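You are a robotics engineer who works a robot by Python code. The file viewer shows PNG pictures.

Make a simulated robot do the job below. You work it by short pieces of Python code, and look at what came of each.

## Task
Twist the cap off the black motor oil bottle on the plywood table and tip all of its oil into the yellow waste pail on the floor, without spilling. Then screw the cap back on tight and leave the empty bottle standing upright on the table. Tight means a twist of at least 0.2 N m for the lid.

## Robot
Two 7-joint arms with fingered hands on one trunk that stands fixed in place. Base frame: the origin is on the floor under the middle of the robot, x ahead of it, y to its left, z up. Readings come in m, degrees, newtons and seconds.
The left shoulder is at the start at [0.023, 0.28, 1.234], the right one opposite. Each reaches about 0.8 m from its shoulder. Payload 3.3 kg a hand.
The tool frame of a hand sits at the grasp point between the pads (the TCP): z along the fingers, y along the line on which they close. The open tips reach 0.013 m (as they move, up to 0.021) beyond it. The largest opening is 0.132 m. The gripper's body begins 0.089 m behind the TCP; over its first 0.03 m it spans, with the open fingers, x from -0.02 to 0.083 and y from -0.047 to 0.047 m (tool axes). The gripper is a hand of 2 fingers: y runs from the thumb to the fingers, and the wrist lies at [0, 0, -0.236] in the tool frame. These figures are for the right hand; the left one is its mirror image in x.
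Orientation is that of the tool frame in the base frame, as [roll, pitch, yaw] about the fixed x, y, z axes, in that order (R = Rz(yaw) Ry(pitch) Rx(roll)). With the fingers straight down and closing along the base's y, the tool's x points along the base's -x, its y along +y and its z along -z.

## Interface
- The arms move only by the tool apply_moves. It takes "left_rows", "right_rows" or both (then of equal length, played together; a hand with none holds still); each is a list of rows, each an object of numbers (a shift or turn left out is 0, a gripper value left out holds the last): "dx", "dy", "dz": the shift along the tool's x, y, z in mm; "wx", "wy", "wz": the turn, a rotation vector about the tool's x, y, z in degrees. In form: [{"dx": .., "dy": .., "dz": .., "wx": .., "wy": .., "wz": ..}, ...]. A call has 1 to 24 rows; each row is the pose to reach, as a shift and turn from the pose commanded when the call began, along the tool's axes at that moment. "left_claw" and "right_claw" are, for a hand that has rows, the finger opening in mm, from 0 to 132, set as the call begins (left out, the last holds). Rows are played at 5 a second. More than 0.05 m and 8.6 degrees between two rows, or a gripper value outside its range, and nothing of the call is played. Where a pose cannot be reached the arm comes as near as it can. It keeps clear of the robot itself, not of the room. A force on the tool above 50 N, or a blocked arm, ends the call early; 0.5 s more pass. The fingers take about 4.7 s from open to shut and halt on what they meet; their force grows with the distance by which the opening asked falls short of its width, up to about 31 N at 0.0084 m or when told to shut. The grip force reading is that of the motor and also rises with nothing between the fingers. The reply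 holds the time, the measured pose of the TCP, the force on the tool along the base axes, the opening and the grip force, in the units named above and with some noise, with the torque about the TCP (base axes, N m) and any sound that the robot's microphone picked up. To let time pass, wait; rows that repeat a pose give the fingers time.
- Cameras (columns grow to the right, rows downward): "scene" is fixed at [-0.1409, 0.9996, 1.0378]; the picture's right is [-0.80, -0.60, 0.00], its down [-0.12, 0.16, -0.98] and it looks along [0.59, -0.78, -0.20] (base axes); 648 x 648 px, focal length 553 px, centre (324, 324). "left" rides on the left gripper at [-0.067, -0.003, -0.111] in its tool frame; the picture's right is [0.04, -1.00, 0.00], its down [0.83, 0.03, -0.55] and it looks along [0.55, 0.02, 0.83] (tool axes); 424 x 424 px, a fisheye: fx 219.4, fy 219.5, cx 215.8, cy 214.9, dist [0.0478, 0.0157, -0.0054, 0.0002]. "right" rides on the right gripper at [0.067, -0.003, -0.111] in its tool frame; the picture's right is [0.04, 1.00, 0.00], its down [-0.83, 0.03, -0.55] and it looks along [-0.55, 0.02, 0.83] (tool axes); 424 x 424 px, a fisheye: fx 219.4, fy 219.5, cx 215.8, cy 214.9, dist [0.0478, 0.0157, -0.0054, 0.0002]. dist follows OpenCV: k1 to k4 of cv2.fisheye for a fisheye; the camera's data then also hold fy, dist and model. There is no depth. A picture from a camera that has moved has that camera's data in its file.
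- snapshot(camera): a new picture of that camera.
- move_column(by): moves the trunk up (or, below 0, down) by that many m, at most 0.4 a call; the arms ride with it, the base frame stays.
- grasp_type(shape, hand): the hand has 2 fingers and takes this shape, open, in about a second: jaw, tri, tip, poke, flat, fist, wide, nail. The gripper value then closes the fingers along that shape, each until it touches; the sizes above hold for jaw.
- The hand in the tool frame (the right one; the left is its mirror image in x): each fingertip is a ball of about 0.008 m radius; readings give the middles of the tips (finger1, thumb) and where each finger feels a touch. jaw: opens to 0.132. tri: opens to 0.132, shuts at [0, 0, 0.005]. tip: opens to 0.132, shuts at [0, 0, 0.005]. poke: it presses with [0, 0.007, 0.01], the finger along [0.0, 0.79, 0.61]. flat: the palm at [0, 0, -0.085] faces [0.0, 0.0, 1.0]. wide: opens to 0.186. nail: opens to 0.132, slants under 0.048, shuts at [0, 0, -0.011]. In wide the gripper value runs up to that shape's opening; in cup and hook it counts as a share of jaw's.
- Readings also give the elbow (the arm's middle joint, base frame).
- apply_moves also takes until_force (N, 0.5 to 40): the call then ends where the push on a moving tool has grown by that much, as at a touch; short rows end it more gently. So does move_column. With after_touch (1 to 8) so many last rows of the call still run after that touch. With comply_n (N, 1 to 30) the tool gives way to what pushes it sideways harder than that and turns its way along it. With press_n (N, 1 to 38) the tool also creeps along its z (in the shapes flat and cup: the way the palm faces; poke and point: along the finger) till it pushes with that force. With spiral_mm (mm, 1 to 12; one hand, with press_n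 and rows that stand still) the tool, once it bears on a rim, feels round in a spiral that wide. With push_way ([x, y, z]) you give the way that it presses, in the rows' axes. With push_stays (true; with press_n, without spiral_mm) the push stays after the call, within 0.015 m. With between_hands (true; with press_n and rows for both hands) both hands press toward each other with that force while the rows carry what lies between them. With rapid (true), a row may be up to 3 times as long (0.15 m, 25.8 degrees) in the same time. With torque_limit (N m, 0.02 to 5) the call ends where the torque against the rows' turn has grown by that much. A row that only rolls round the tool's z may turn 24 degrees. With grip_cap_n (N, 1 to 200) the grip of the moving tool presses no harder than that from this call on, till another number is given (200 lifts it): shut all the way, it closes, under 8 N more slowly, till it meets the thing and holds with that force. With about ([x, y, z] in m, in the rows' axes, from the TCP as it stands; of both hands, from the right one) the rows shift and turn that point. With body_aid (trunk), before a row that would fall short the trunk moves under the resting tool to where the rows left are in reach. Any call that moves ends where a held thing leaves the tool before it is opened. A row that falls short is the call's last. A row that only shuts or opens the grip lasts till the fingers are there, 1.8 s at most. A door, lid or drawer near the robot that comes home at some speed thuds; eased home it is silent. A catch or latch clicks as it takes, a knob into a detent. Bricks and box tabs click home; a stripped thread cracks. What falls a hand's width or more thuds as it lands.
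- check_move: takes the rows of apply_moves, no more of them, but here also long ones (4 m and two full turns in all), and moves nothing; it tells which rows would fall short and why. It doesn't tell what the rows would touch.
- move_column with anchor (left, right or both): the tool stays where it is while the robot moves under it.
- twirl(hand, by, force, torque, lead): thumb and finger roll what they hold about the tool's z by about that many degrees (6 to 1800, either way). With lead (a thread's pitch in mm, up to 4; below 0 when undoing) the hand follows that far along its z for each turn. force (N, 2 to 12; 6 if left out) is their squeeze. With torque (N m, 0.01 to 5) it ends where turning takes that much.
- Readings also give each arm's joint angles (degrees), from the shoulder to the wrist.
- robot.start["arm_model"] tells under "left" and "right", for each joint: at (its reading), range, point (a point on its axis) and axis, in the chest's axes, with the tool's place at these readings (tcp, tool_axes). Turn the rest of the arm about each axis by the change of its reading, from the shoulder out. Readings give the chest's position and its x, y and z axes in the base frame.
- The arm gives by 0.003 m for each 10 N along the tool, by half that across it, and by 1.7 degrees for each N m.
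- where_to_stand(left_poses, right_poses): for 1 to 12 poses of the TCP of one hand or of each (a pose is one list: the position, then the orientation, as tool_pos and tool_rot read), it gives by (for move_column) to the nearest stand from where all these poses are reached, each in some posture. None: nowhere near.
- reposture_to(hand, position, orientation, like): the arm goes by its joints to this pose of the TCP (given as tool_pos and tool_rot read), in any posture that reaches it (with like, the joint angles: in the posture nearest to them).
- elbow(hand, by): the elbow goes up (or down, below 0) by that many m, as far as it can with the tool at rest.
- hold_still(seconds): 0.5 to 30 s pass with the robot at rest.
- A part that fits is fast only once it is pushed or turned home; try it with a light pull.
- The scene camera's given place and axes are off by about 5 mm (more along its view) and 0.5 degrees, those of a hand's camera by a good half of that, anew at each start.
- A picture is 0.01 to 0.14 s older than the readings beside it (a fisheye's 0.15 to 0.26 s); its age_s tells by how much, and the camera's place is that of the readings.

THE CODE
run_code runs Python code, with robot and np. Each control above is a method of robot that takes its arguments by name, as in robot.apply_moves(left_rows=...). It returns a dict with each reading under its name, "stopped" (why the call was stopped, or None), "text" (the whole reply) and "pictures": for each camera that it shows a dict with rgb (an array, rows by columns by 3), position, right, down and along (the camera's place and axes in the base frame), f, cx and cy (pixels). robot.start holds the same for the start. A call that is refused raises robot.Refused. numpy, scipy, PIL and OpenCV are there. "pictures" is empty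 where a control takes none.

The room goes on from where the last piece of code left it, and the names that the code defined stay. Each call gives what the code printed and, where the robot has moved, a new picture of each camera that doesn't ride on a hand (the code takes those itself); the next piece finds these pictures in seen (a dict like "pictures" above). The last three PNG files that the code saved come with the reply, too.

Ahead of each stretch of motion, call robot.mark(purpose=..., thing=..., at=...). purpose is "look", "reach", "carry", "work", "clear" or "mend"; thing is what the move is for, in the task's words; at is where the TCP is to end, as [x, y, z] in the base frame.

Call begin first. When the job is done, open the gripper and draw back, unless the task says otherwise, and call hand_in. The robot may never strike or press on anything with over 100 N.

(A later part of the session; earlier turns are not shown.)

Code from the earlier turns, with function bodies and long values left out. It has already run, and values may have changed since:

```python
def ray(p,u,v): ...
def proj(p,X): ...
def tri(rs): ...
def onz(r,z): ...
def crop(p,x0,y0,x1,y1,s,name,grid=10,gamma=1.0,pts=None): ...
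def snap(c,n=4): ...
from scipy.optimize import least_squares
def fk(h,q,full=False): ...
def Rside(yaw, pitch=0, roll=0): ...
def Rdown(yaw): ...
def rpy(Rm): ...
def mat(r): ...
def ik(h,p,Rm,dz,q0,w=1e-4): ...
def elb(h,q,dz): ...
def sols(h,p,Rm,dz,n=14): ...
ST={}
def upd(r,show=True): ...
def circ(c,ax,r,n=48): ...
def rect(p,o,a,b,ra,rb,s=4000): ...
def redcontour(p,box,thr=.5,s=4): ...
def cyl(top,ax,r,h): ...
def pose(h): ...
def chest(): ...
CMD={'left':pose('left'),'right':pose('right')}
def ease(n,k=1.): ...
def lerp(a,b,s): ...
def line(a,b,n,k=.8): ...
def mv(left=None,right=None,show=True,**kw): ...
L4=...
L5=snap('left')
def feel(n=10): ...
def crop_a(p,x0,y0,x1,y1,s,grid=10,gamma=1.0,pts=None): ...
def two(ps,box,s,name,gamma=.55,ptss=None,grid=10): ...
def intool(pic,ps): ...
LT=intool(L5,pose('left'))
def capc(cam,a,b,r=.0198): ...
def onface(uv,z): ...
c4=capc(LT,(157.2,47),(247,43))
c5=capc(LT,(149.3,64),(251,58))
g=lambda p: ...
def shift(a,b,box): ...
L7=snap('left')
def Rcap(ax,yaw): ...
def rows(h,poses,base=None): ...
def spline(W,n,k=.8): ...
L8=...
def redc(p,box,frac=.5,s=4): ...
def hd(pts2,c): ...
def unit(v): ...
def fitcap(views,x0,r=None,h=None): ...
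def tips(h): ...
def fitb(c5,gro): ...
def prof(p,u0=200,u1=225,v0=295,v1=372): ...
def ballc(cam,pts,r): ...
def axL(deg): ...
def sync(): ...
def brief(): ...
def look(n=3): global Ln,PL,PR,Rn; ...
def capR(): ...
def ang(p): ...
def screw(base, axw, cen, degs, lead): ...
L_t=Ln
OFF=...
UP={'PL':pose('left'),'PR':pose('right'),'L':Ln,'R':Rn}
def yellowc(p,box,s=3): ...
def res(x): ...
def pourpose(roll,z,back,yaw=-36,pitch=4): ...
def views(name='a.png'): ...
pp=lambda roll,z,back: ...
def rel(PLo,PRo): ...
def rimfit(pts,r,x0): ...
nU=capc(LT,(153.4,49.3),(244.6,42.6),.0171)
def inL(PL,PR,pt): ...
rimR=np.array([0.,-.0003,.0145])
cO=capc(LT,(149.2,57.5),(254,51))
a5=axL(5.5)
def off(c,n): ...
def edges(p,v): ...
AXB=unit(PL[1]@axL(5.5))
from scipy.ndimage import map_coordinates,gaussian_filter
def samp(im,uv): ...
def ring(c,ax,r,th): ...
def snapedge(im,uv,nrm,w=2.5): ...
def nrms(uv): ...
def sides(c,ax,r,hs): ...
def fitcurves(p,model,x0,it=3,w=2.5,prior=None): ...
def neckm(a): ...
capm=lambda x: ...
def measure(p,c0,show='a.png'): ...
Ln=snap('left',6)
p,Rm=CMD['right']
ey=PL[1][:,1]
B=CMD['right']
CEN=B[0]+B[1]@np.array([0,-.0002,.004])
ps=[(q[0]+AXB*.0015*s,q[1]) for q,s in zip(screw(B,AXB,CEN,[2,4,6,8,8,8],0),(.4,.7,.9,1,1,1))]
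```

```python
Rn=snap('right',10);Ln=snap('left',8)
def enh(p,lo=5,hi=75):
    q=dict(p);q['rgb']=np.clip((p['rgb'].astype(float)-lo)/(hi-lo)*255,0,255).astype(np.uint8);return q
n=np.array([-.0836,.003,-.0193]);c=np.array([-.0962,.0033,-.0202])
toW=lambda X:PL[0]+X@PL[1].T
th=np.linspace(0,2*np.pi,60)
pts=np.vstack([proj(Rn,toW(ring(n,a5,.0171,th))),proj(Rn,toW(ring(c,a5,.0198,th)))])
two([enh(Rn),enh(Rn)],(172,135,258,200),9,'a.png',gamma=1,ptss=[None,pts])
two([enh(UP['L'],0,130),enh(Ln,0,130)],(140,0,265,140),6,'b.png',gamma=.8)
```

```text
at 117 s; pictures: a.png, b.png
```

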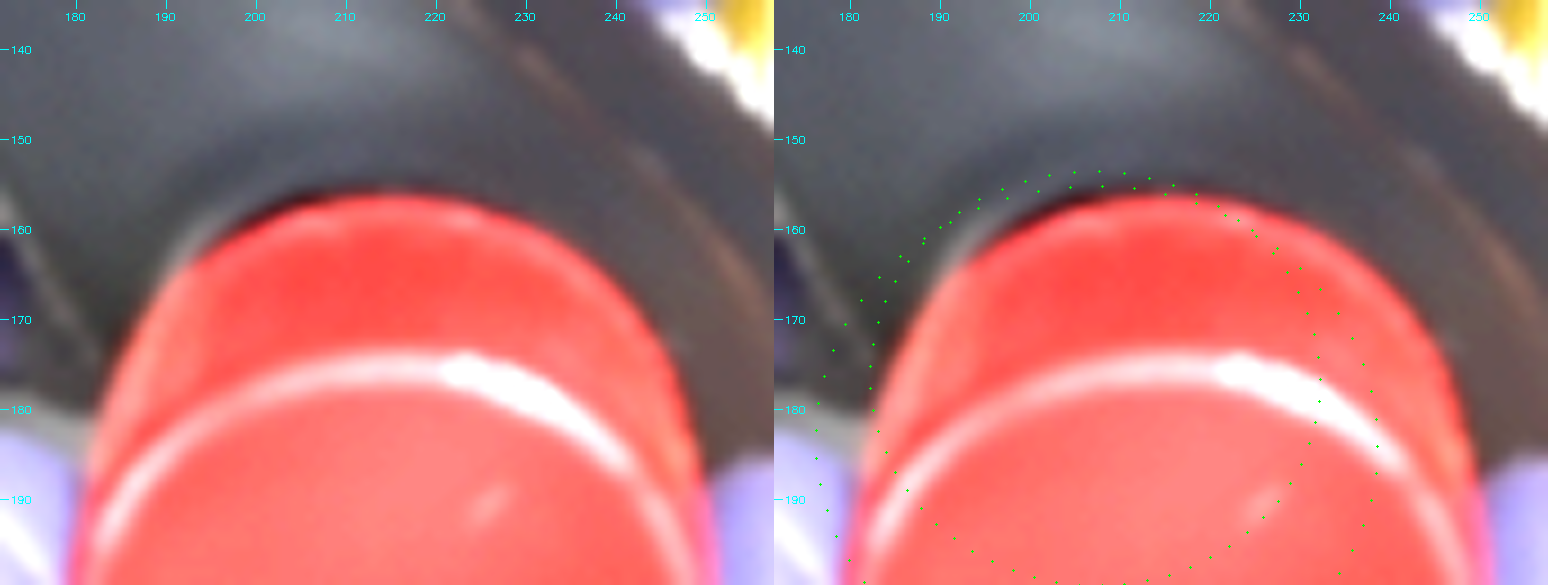

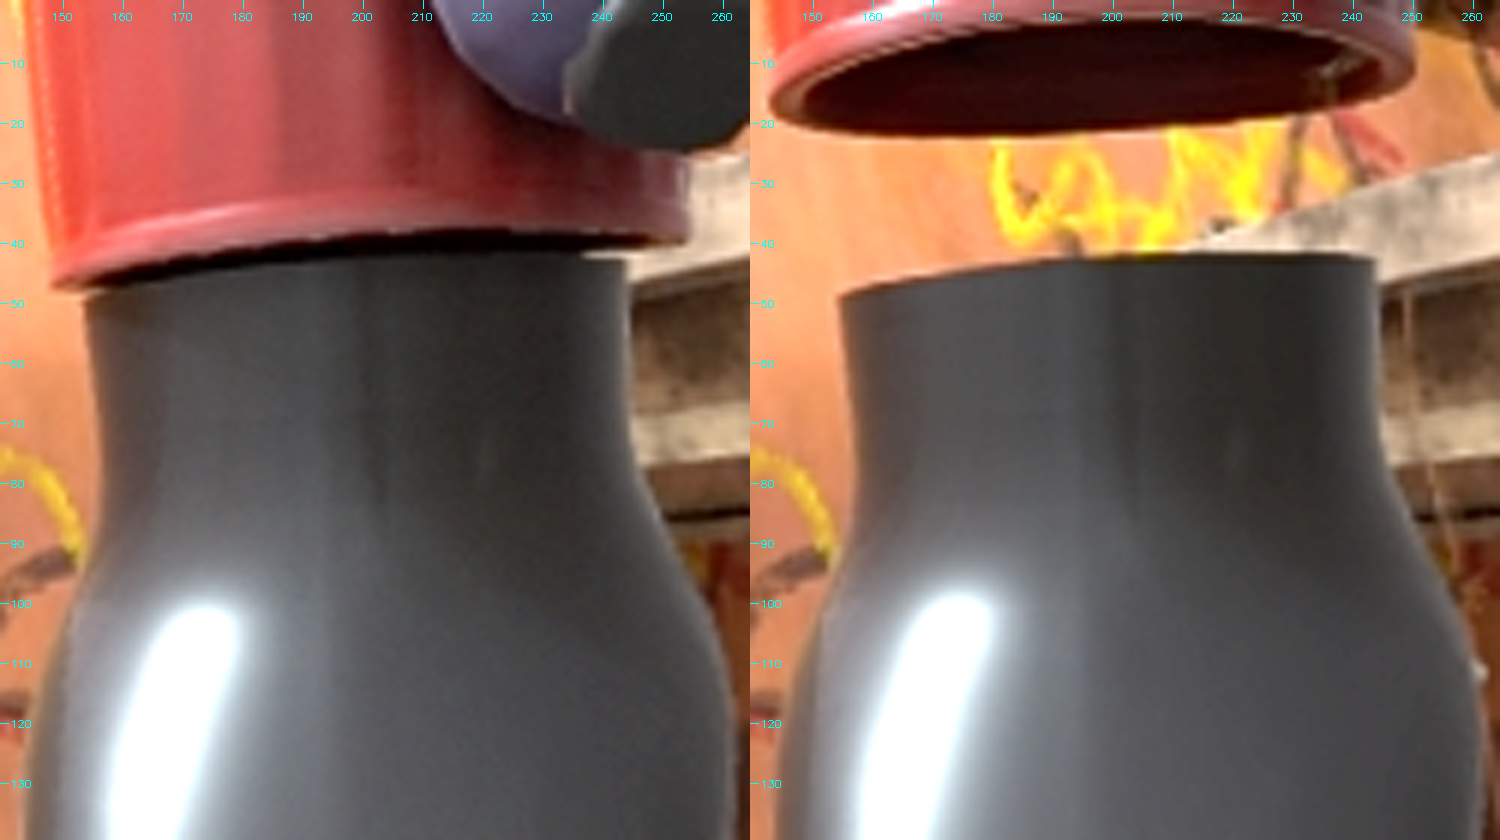

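```python
B=CMD['right'];CEN=B[0]+B[1]@np.array([0,-.0002,.004]);ez=unit(np.cross(ey,AXB));print(ez@PL[1][:,2])
ez=ez*np.sign(ez@PL[1][:,2])
ss=np.r_[np.arange(1,9)/8,1,1]
ps=[(q[0]-ez*.0032*s-ey*.0003*s,q[1]) for q,s in zip(screw(B,AXB,CEN,-24*ss,0),ss)]
r=mv(right=ps,show=False);brief();print(ST['right_mean force'],ST['left_mean force'])
look(6);print(ang(Ln));print(inL(PL,PR,rimR))
o_=measure(Ln,np.array([-.0955,.003,-.023]))
crop(enh(Rn),172,135,258,200,9,'b.png')
```

```text
0.9953946708221822
left [0.4471, -0.0308, 0.6723] [91.8, 82.4, 46.1] F [-0.4, -0.2, -0.4] M [0.0, 0.02, 0.0] w 0.0514 30.3 j7 78.9
right [0.4244, -0.0276, 0.7828] [172.7, -6.9, 58.9] F [0.4, -0.1, 0.2] M [-0.02, -0.01, 0.03] w 0.034 29.8 j7 -142.9
[-0.54, 0.04, -0.02] [0.16, 0.02, -0.68]
[310.8, 319.8, 345.2, 349.9, 369.7]
[-0.0968  0.0009 -0.0175]
neck [-0.0835  0.0031 -0.0198] 0.16 cap [-0.0961  0.0027 -0.0227  0.027  -0.118 ] 0.09 offset mm [ 0.16 -0.39 -1.66] height 12.7
at 119 s; pictures: scene, a.png, b.png
```

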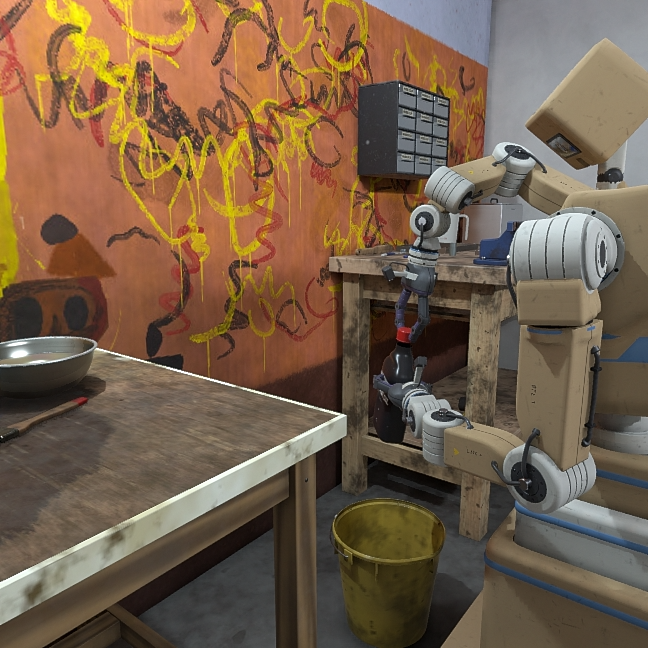

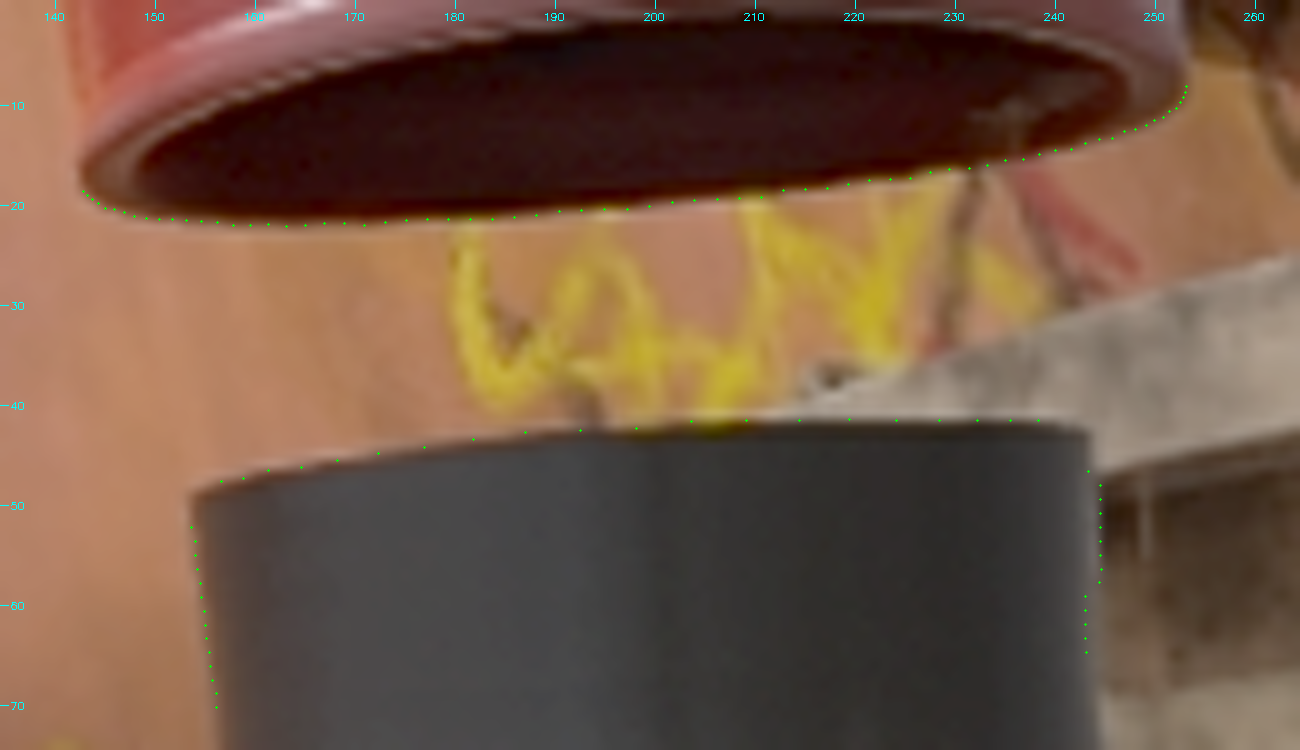

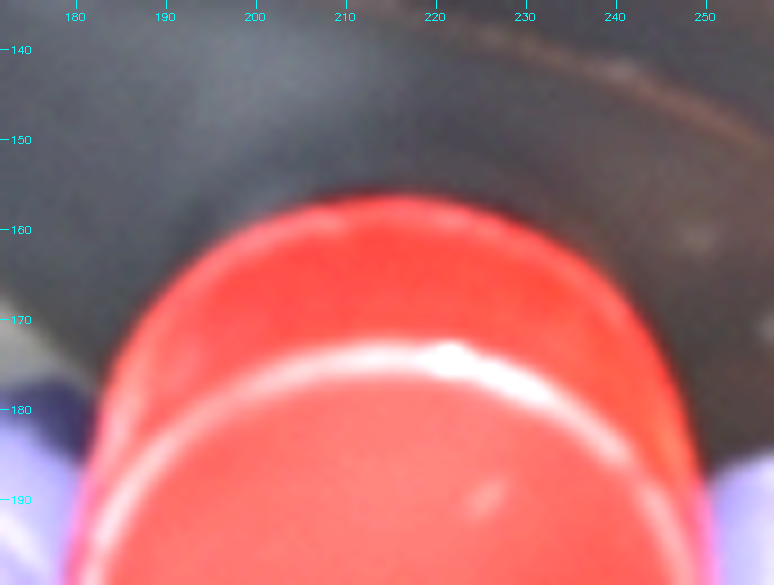

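```python
p,Rm=CMD['right']
robot.mark(purpose='carry',thing='cap',at=[float(v) for v in p-.016*AXB])
r=mv(right=[(p-AXB*d+ey*.0003,Rm) for d in(.0005,.0013,.0023,.0035,.005,.007,.009,.011,.013,.0145,.0155,.0165,.0172)],until_force=3.5)
look(5);print(capR(),ang(Ln));print(inL(PL,PR,rimR))
two([OFF['L'],Ln],(135,0,265,90),6,'a.png');crop(enh(Rn),172,135,258,200,9,'b.png')
```

```text
t: 122.2
left_tool_pos: [0.4489, -0.0298, 0.6704]
left_tool_rot: [92.3, 82.5, 46.7]
left_wrist_force: [-0.9, 0.2, -4.5]
left_moment: [0.01, 0.0, 0.04]
left_width: 0.0514
left_grasp_force: 30.7
left_shape: jaw
left_fingertips: [[-0.0006, 0.0356, 0.0044], [-0.0001, -0.0314, 0.0042]]
left_touch: [[-0.0004, 0.0305, 0.0044], [-0.0007, -0.0262, 0.0048]]
left_joint angles: [1.5, -2.8, -19.9, 96.7, -26.1, -3.9, 78.9]
left_elbow: [0.0443, 0.2573, 0.6931]
right_tool_pos: [0.4269, -0.0266, 0.7656]
right_tool_rot: [172.6, -6.9, 59.0]
right_wrist_force: [-0.3, 0.5, 2.9]
right_moment: [-0.01, -0.11, 0.01]
right_width: 0.034
right_grasp_force: 31.1
right_shape: jaw
right_fingertips: [[-0.0001, 0.0236, 0.0047], [0.0002, -0.0238, 0.0039]]
right_touch: [[-0.0002, 0.0192, 0.005], [0.0004, -0.0205, 0.0043]]
right_joint angles: [126.8, -5.3, -109.9, 89.3, -66.4, 19.0, -142.7]
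right_elbow: [0.3033, -0.2265, 1.112]
right joints allow a turn about the tool's z of: [320.0, -40.0]
trunk travel left (down, up): [-0.266, 0.495]
chest position: [0.0306, 0.0004, 0.9845]
chest axes: [[0.9908, -0.0001, -0.1351], [0.0, 1.0, -0.0004], [0.1351, 0.0004, 0.9908]]
(array([ 0.0049, -0.0011, -0.0094, -0.0598, -0.0309]), np.float64(0.5576652092652888)) [312.7, 321.0, 345.0, 349.1, 367.9]
[-0.0816 -0.0008 -0.017 ]
at 123 s; pictures: scene, a.png, b.png
```

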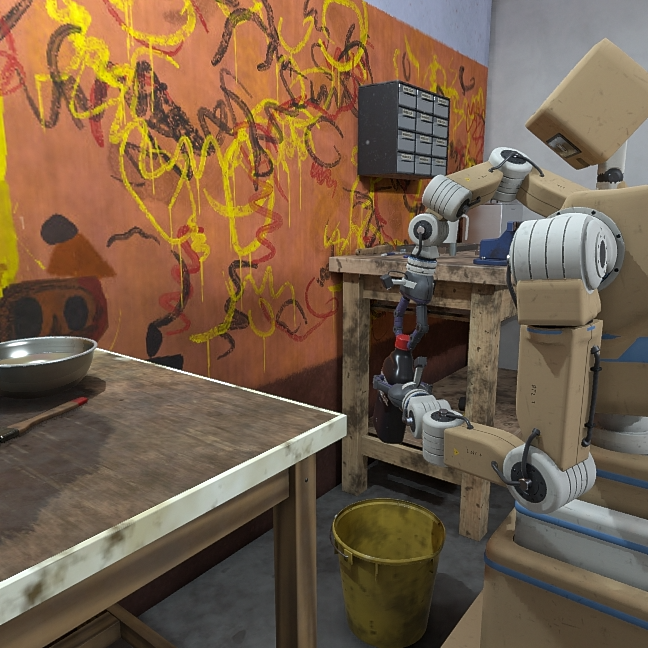

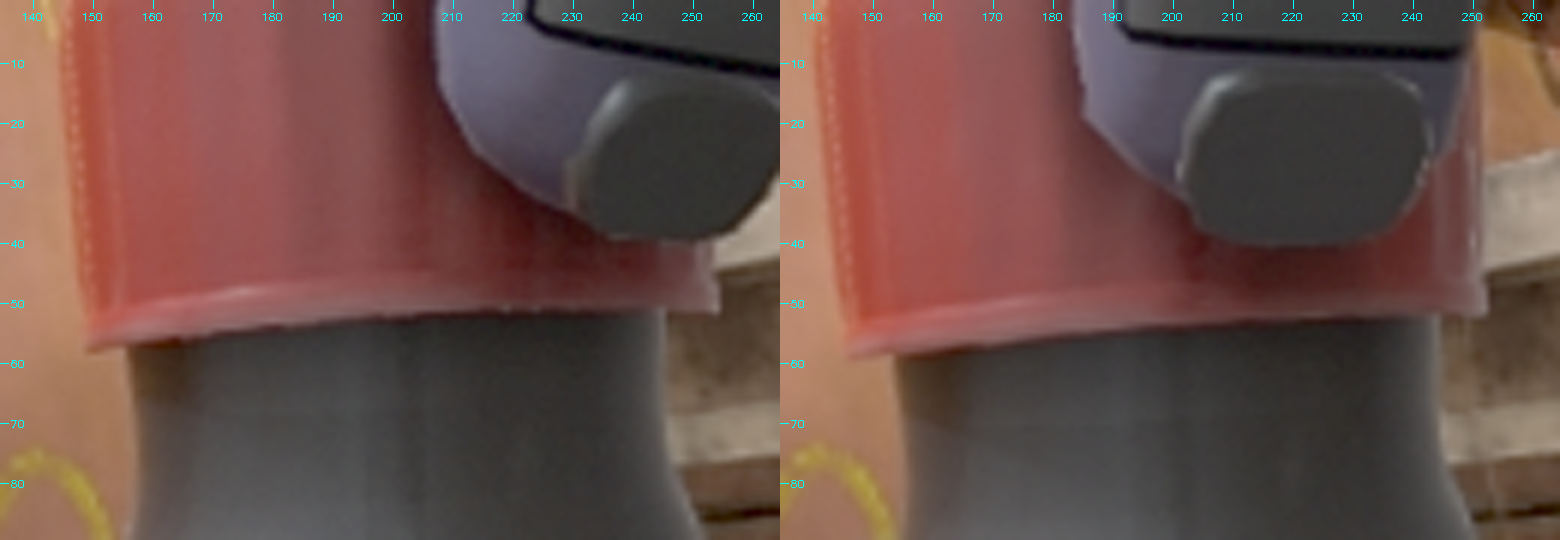

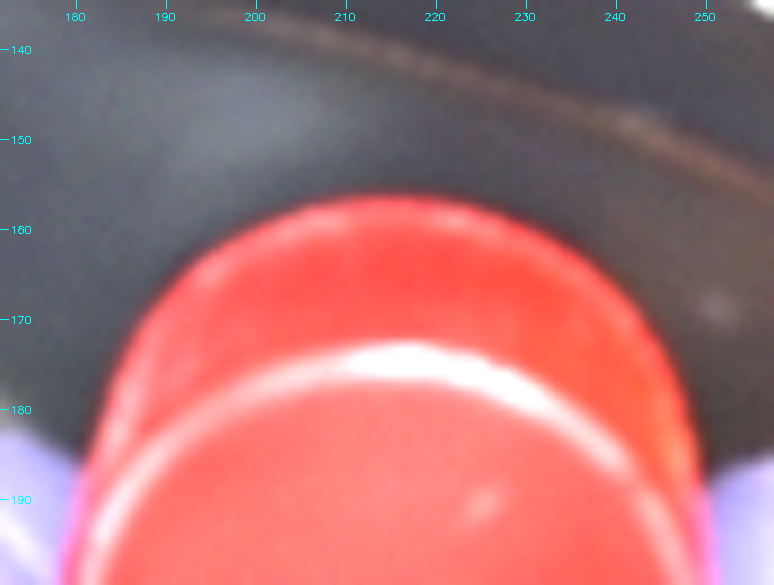

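```python
B1=CMD['right'];AX1=unit(PL[1]@axL(6.3));CEN1=B1[0]+B1[1]@np.array([.0003,-.0002,.004]);print(B1[1].T@AX1)
L_s=Ln;R_s=Rn
robot.mark(purpose='work',thing='cap',at=[float(v) for v in B1[0]-.0025*AX1])
r=mv(right=screw(B1,AX1,CEN1,-215*ease(18,.6),.003),torque_limit=.35)
look(4);print(capR(),ang(Ln));print(inL(PL,PR,rimR))
two([L_s,Ln],(135,0,265,90),6,'a.png');two([R_s,Rn],(135,70,295,250),5,'b.png',gamma=.7)
```

```text
[ 0.0233 -0.0061 -0.9997]
t: 126.6
left_tool_pos: [0.4465, -0.0321, 0.6711]
left_tool_rot: [91.6, 82.0, 46.0]
left_wrist_force: [-1.2, 0.0, -2.0]
left_moment: [0.05, -0.15, 0.01]
left_width: 0.0514
left_grasp_force: 30.9
left_shape: jaw
left_fingertips: [[-0.0006, 0.0356, 0.0044], [-0.0001, -0.0317, 0.0042]]
left_touch: [[-0.0005, 0.0319, 0.0043], [0.0009, -0.0268, 0.0042]]
left_joint angles: [1.5, -2.8, -19.9, 96.7, -26.0, -3.9, 78.6]
left_elbow: [0.0443, 0.2573, 0.6931]
right_tool_pos: [0.4278, -0.0269, 0.7642]
right_tool_rot: [-176.6, 8.0, -156.9]
right_wrist_force: [1.6, 0.1, 1.7]
right_moment: [-0.08, -0.03, 0.04]
right_width: 0.0341
right_grasp_force: 30.5
right_shape: jaw
right_fingertips: [[-0.0001, 0.0236, 0.0047], [0.0002, -0.0238, 0.0039]]
right_touch: [[0.0003, 0.0194, 0.0053], [-0.0003, -0.0205, 0.004]]
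right_joint angles: [125.2, -7.3, -108.8, 84.6, -70.4, 20.5, 69.4]
right_elbow: [0.3032, -0.2157, 1.1063]
right joints allow a turn about the tool's z of: [110.0, -160.0]
trunk travel left (down, up): [-0.266, 0.495]
chest position: [0.0305, 0.0005, 0.9844]
chest axes: [[0.9908, -0.0001, -0.135], [0.0, 1.0, -0.0005], [0.135, 0.0005, 0.9908]]
(array([ 0.0042, -0.0002, -0.0088, -0.03  ,  0.0391]), np.float64(0.6320185381205353)) [311.9, 320.4, 345.1, 349.2, 368.7]
[-0.0791  0.0028 -0.0153]
at 127 s; pictures: scene, a.png, b.png
```

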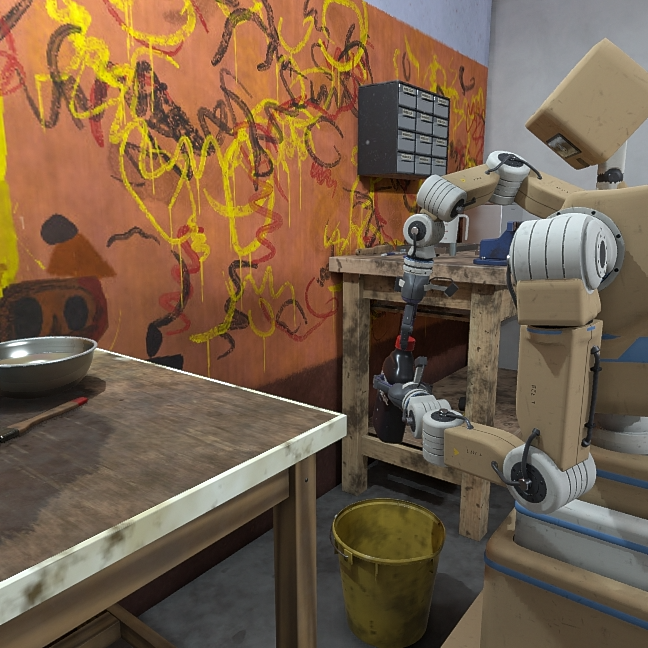

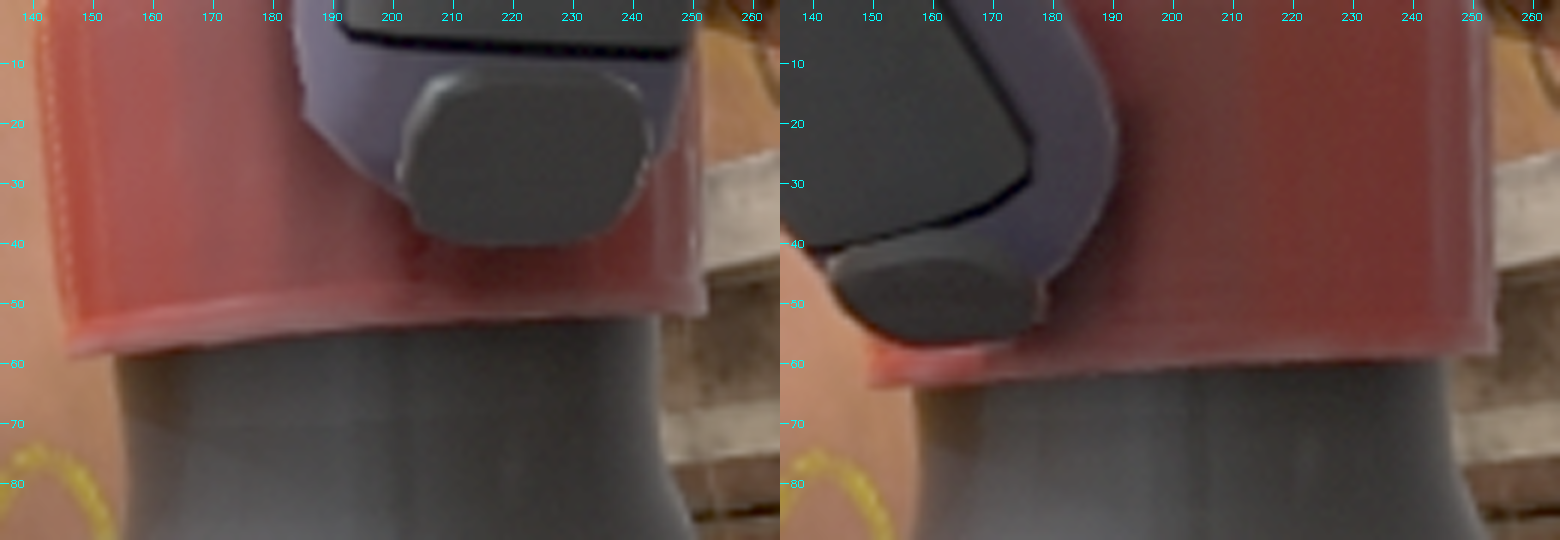

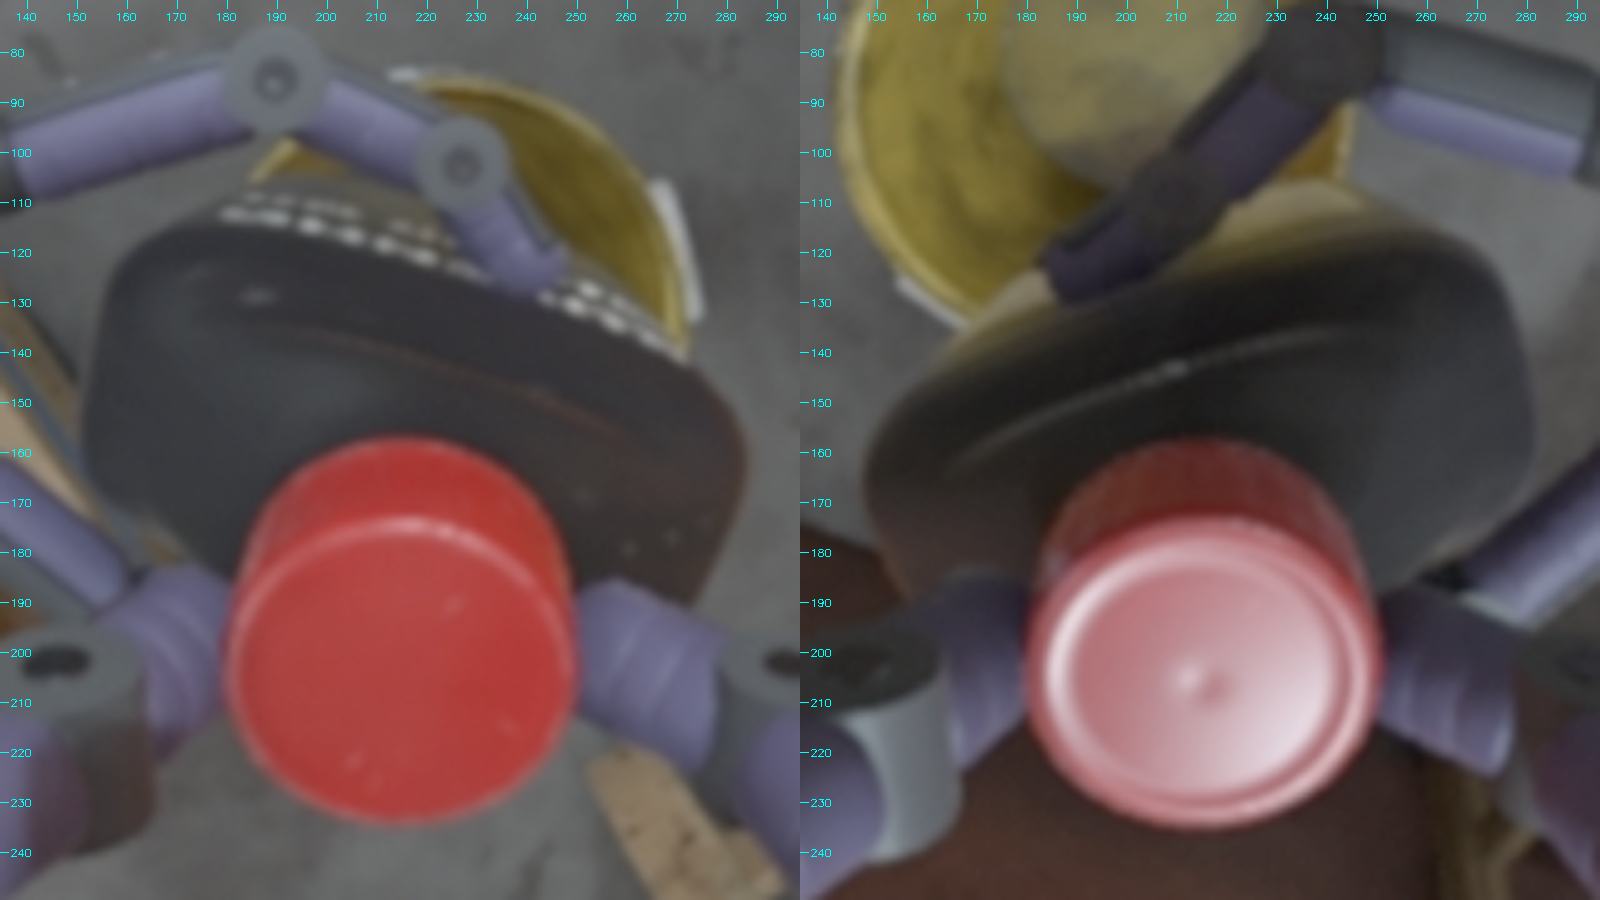

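```python
r=mv(right=screw(B1,AX1,CEN1,-215-4*np.arange(1,25),.003),torque_limit=.42)
look(4);print(capR(),ang(Ln));print(inL(PL,PR,rimR))
print('twist',np.array(ST['right_moment'])@AX1,np.array(ST['left_moment'])@AX1)
two([L_t,Ln],(135,0,265,90),6,'a.png');two([R_s,Rn],(135,70,295,250),5,'b.png',gamma=.7)
```

```text
t: 132.1
left_tool_pos: [0.4473, -0.0311, 0.6705]
left_tool_rot: [93.2, 82.4, 47.5]
left_wrist_force: [-0.6, -1.2, -2.1]
left_moment: [0.14, -0.1, -0.34]
left_width: 0.0515
left_grasp_force: 30.9
left_shape: jaw
left_fingertips: [[-0.0003, 0.0361, 0.0053], [-0.0003, -0.0313, 0.0047]]
left_touch: [[-0.0001, 0.031, 0.0047], [-0.0007, -0.0262, 0.0042]]
left_joint angles: [1.5, -2.9, -20.0, 97.2, -26.1, -4.6, 79.0]
left_elbow: [0.0445, 0.2581, 0.6872]
right_tool_pos: [0.4288, -0.0258, 0.7646]
right_tool_rot: [173.9, 5.5, 140.4]
right_wrist_force: [0.5, 1.4, 0.4]
right_moment: [-0.04, -0.06, 0.4]
right_width: 0.0342
right_grasp_force: 31.1
right_shape: jaw
right_fingertips: [[-0.0001, 0.0236, 0.0047], [0.0002, -0.0238, 0.0039]]
right_touch: [[0.0001, 0.0189, 0.005], [-0.0004, -0.0189, 0.004]]
right_joint angles: [124.6, -5.9, -107.9, 85.1, -70.4, 20.0, 131.1]
right_elbow: [0.3075, -0.2265, 1.1004]
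right joints allow a turn about the tool's z of: [40.0, -190.0]
trunk travel left (down, up): [-0.265, 0.496]
chest position: [0.0305, -0.0013, 0.9828]
chest axes: [[0.9907, -0.0001, -0.136], [0.0, 1.0, -0.0004], [0.136, 0.0004, 0.9907]]
stopped in row 18 (right hand): the torque grew by the amount asked; the commanded pose is now the measured one
STOPPED stopped in row 18 (right hand): the torque grew by the amount asked; the commanded pose is now the measured one
(array([ 0.0037, -0.0021, -0.0083, -0.0249,  0.0026]), np.float64(0.5295095614487124)) [312.9, 321.1, 344.2, 348.1, 366.4]
[-0.08    0.0024 -0.0161]
twist 0.40200680124374394 -0.3568556223709784
at 132 s; pictures: scene, a.png, b.png
```

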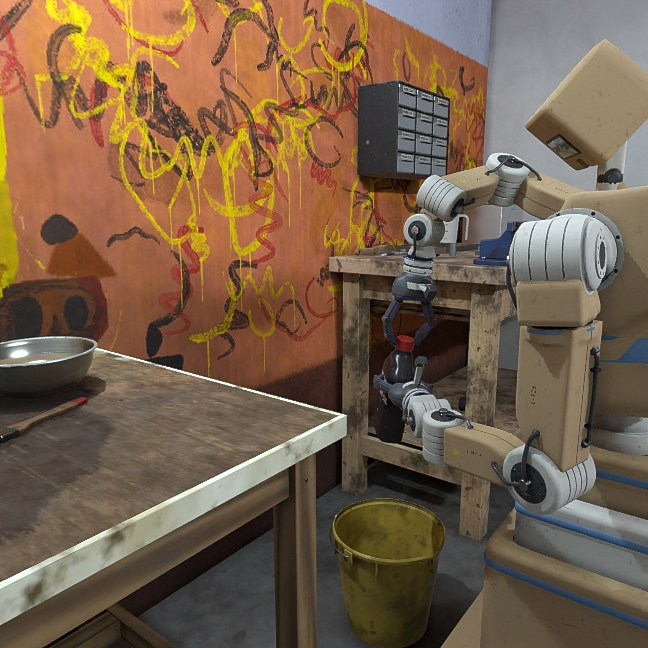

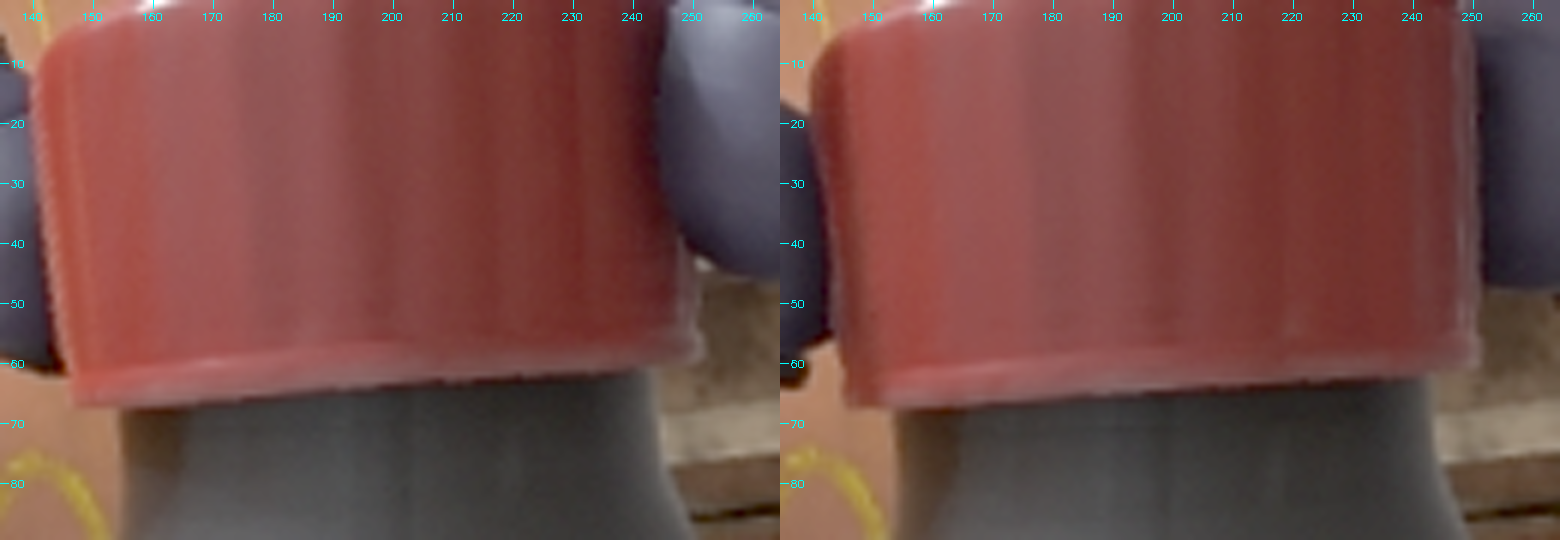

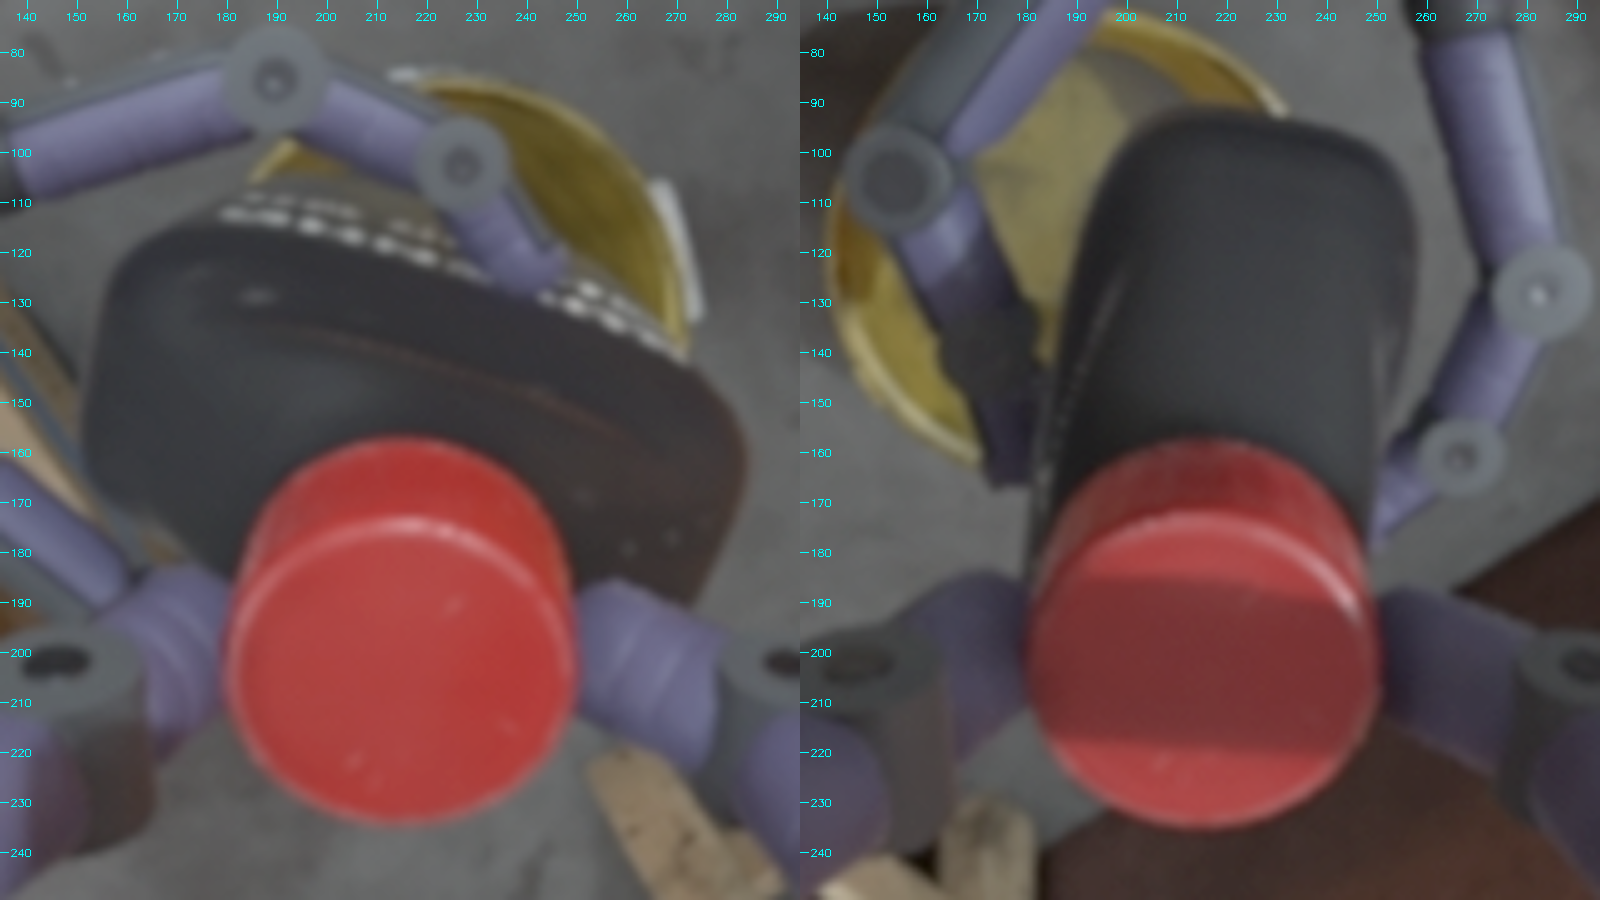

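```python
sync();C0,CA=chest()
p,Rm=CMD['right'];pl,_=CMD['left']
Wl=spline([[*pl,-45.6,0,7.7],[.478,.09,.765,-41,2,4],[.50,.24,.90,-36,5,0],[.522,.385,.935,-36,5.5,0],[.55,.485,.902,-37.6,5.5,0]],24,.9)
Lp=[(w[:3],Rside(*w[3:])) for w in Wl]
REST=np.array([.39,-.17,.85])
Wr=spline([p,p+.035*AX1+[0,-.006,0],[.405,-.09,.84],REST],9,.9);Rp=[(w,Rm) for w in Wr]
t1=robot.check_move(right_rows=rows('right',Rp))['text'];print(t1)
a=np.array(ST['left_joint angles'])
for i in range(24):
    a,e=ik('left',*Lp[i],0,a,w=1e-3)
    if i%2: pts=fk('left',a,True)[2]@CA.T+C0; print(Lp[i][0].round(3),a.round(0),round(e,3),pts[3].round(2),pts[4].round(2),pts[5].round(2))
if 'short' not in t1:
    robot.mark(purpose='clear',thing='cap',at=[float(v) for v in REST])
    r=mv(right=[CMD['right']],right_claw=64,show=False)
    r=mv(right=Rp,right_claw=100,show=False);brief()
    look(3);print(ang(Ln));views()
    print(robot.check_move(left_rows=rows('left',Lp))['text'])
```

```text
every row is in reach
right fingertips at the last pose, as now bent (base frame): [[0.404, -0.152, 0.846], [0.373, -0.189, 0.842]]
[ 0.45  -0.019  0.679] [  2.  -1. -18.  99. -27.  -5.  82.] 0.0 [0.04 0.26 0.69] [0.23 0.2  0.67] [0.28 0.15 0.68]
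[0.458 0.007 0.698] [  2.   1. -15. 104. -29.  -8.  87.] 0.0 [0.05 0.27 0.69] [0.24 0.22 0.69] [0.29 0.17 0.7 ]
[0.468 0.045 0.727] [  3.   5. -11. 112. -32. -13.  97.] 0.0 [0.05 0.3  0.69] [0.25 0.26 0.72] [0.29 0.21 0.73]
[0.479 0.092 0.767] [  6.  11.  -5. 120. -37. -18. 111.] 0.0 [0.07 0.33 0.69] [0.25 0.3  0.76] [0.3  0.25 0.78]
[0.488 0.143 0.818] [ 12.  20.   1. 127. -43. -22. 131.] 0.0 [0.1  0.38 0.71] [0.26 0.35 0.82] [0.3  0.29 0.83]
[0.495 0.199 0.871] [ 19.  33.   8. 131. -51. -20. 153.] 0.0 [0.12 0.44 0.75] [0.27 0.4  0.88] [0.31 0.34 0.89]
[0.503 0.265 0.913] [ 23.  44.  16. 127. -56. -10. 164.] 0.0 [0.13 0.49 0.79] [0.26 0.45 0.94] [0.31 0.4  0.93]
[0.513 0.335 0.934] [ 24.  51.  23. 116. -59.   2. 162.] 0.0 [0.12 0.51 0.82] [0.26 0.51 0.96] [0.32 0.47 0.96]
[0.525 0.396 0.933] [ 25.  57.  23. 100. -60.  13. 154.] 0.0 [0.12 0.53 0.85] [0.27 0.56 0.97] [0.33 0.53 0.96]
[0.537 0.442 0.92 ] [ 29.  62.  17.  85. -60.  23. 145.] 0.0 [0.12 0.54 0.87] [0.28 0.6  0.96] [0.35 0.58 0.94]
[0.546 0.472 0.908] [ 37.  65.   6.  72. -60.  30. 138.] 0.0 [0.13 0.54 0.89] [0.3  0.63 0.96] [0.36 0.61 0.93]
[0.55  0.485 0.902] [ 42.  66.  -1.  66. -60.  34. 135.] 0.0 [0.14 0.54 0.9 ] [0.3  0.64 0.96] [0.36 0.63 0.92]
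left [0.4466, -0.0315, 0.6728] [93.2, 82.6, 48.1] F [0.7, -0.7, 0.0] M [0.0, -0.01, -0.04] w 0.0515 31.4 j7 78.7
right [0.3891, -0.1683, 0.849] [173.7, 5.5, 139.7] F [0.3, -0.2, 0.2] M [0.01, 0.01, 0.02] w 0.0985 0.1 j7 131.6
[310.8, 319.9, 345.1, 349.5, 369.7]
every row is in reach
left fingertips at the last pose, as now bent (base frame): [[0.577, 0.509, 0.903], [0.535, 0.457, 0.903]]
at 136 s; pictures: scene, a.png
```

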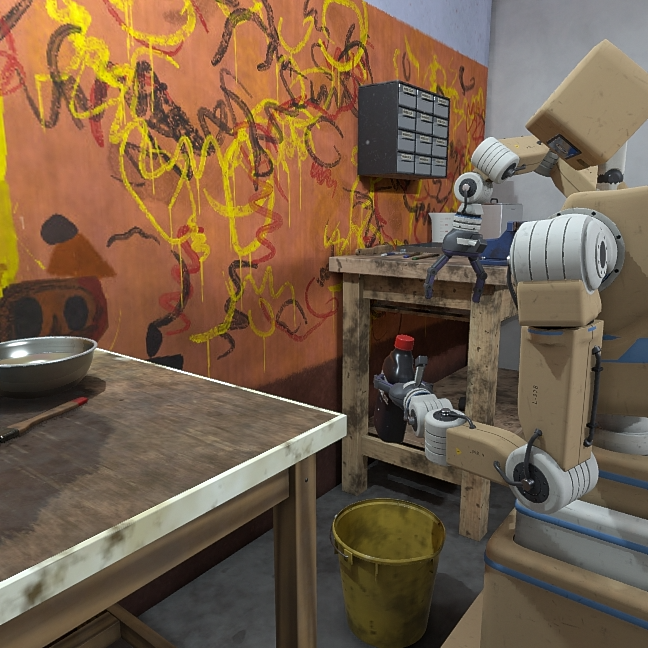

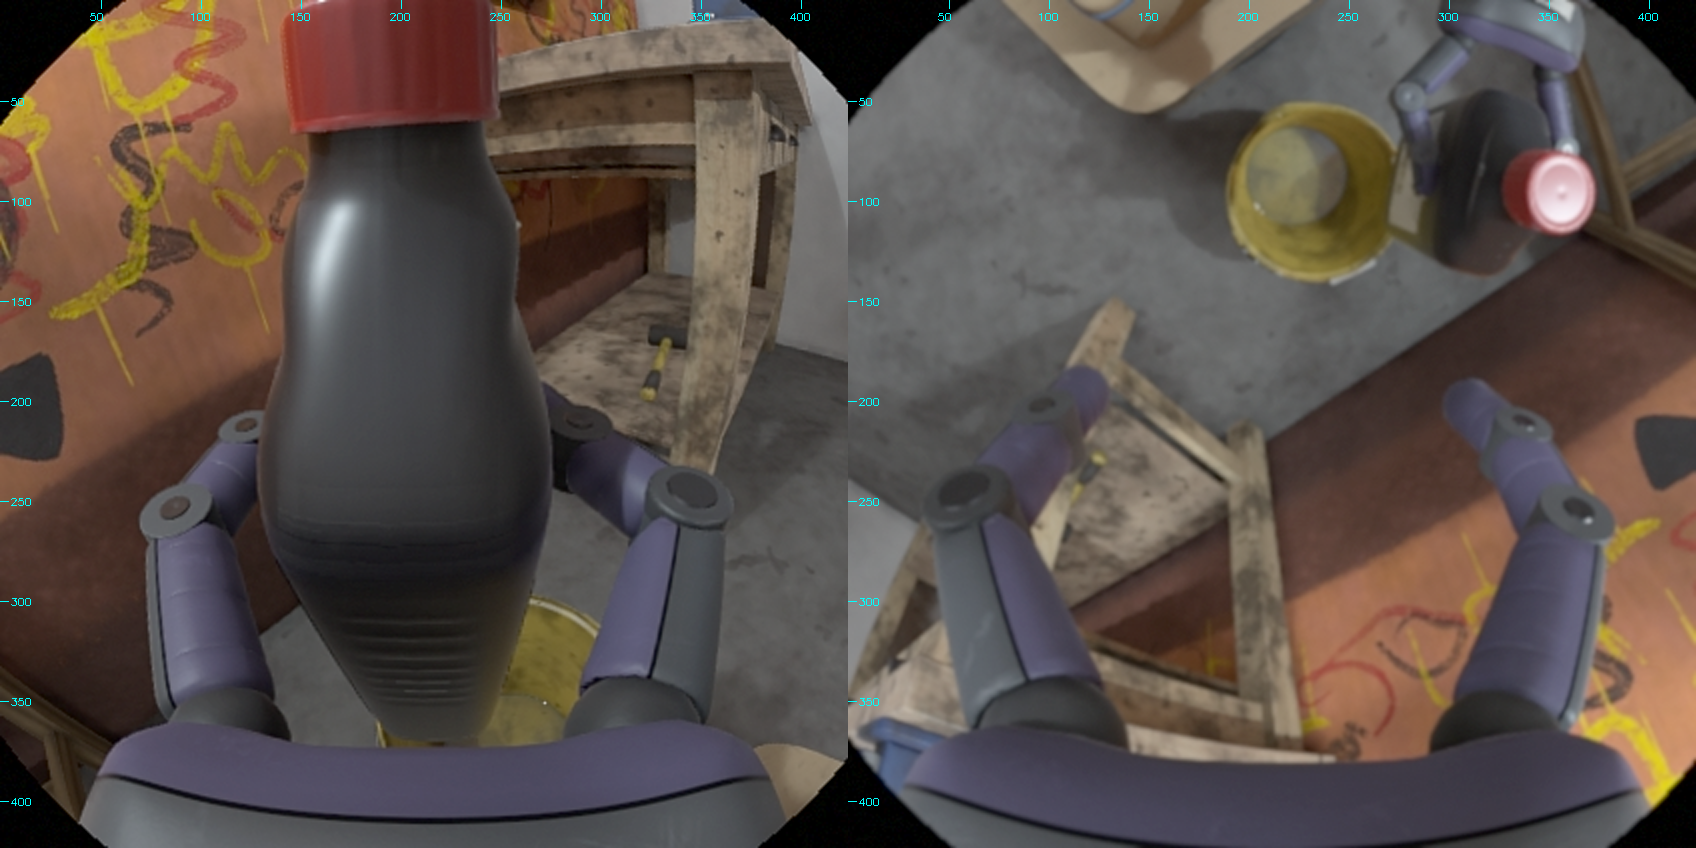

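```python
robot.mark(purpose='carry',thing='black motor oil bottle',at=[.55,.485,.886])
r=mv(left=Lp,show=False);brief()
if not r['stopped'] and abs(ST['left_wrist_force'][2]+.7)<2.5:
    p,Rm=CMD['left']
    r=mv(left=[(p-[0,0,d],Rm) for d in(.003,.006,.009,.011,.0125,.014,.015,.016,.017,.018,.019,.020,.021,.022)],until_force=2.5)
look(3);print(ang(Ln));crop(Ln,0,0,424,424,2,'a.png',gamma=.7,grid=50)
```

```text
left [0.5513, 0.484, 0.9038] [180.0, 84.4, 142.2] F [-0.1, 0.4, -0.7] M [0.03, 0.02, 0.0] w 0.0516 31.4 j7 135.8
right [0.3899, -0.1673, 0.8474] [173.7, 5.6, 139.7] F [0.0, 0.4, 1.1] M [-0.04, -0.03, -0.02] w 0.0985 0.1 j7 131.6
t: 145.0
left_tool_pos: [0.5513, 0.4841, 0.8856]
left_tool_rot: [180.0, 84.4, 142.2]
left_wrist_force: [0.1, -0.3, 0.8]
left_moment: [-0.02, 0.01, -0.02]
left_width: 0.0516
left_grasp_force: 31.3
left_shape: jaw
left_fingertips: [[-0.0003, 0.0361, 0.0053], [-0.0003, -0.0313, 0.0047]]
left_touch: [[-0.0001, 0.0315, 0.0047], [0.0004, -0.0265, 0.004]]
left_joint angles: [38.0, 64.4, 3.3, 67.7, -60.4, 32.7, 133.6]
left_elbow: [0.1338, 0.5448, 0.8893]
right_tool_pos: [0.3899, -0.1672, 0.8473]
right_tool_rot: [173.7, 5.6, 139.7]
right_wrist_force: [-0.5, 0.6, -0.7]
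right_moment: [-0.04, 0.01, 0.03]
right_width: 0.0985
right_grasp_force: 0.0
right_shape: jaw
right_fingertips: [[-0.0005, 0.0576, 0.0051], [0.0002, -0.0595, 0.005]]
right_joint angles: [142.3, 22.4, -108.5, 114.2, -71.1, 28.7, 131.6]
right_elbow: [0.2545, -0.3653, 1.1729]
left joints allow a turn about the tool's z of: [340.0, -50.0]
trunk travel left (down, up): [-0.265, 0.496]
chest position: [0.031, 0.0015, 0.9834]
chest axes: [[0.9907, -0.0002, -0.1362], [0.0, 1.0, -0.0017], [0.1362, 0.0017, 0.9907]]
stopped in row 12 (left hand): the force on the tool changed by as much as was asked; the commanded pose now lies on the row's line, as far along as the tool got
STOPPED stopped in row 12 (left hand): the force on the tool changed by as much as was asked; the commanded pose now lies on the row's line, as far along as the tool got
[308.5, 318.1, 350.8, 359.1, 366.2]
at 145 s; pictures: scene, a.png
```

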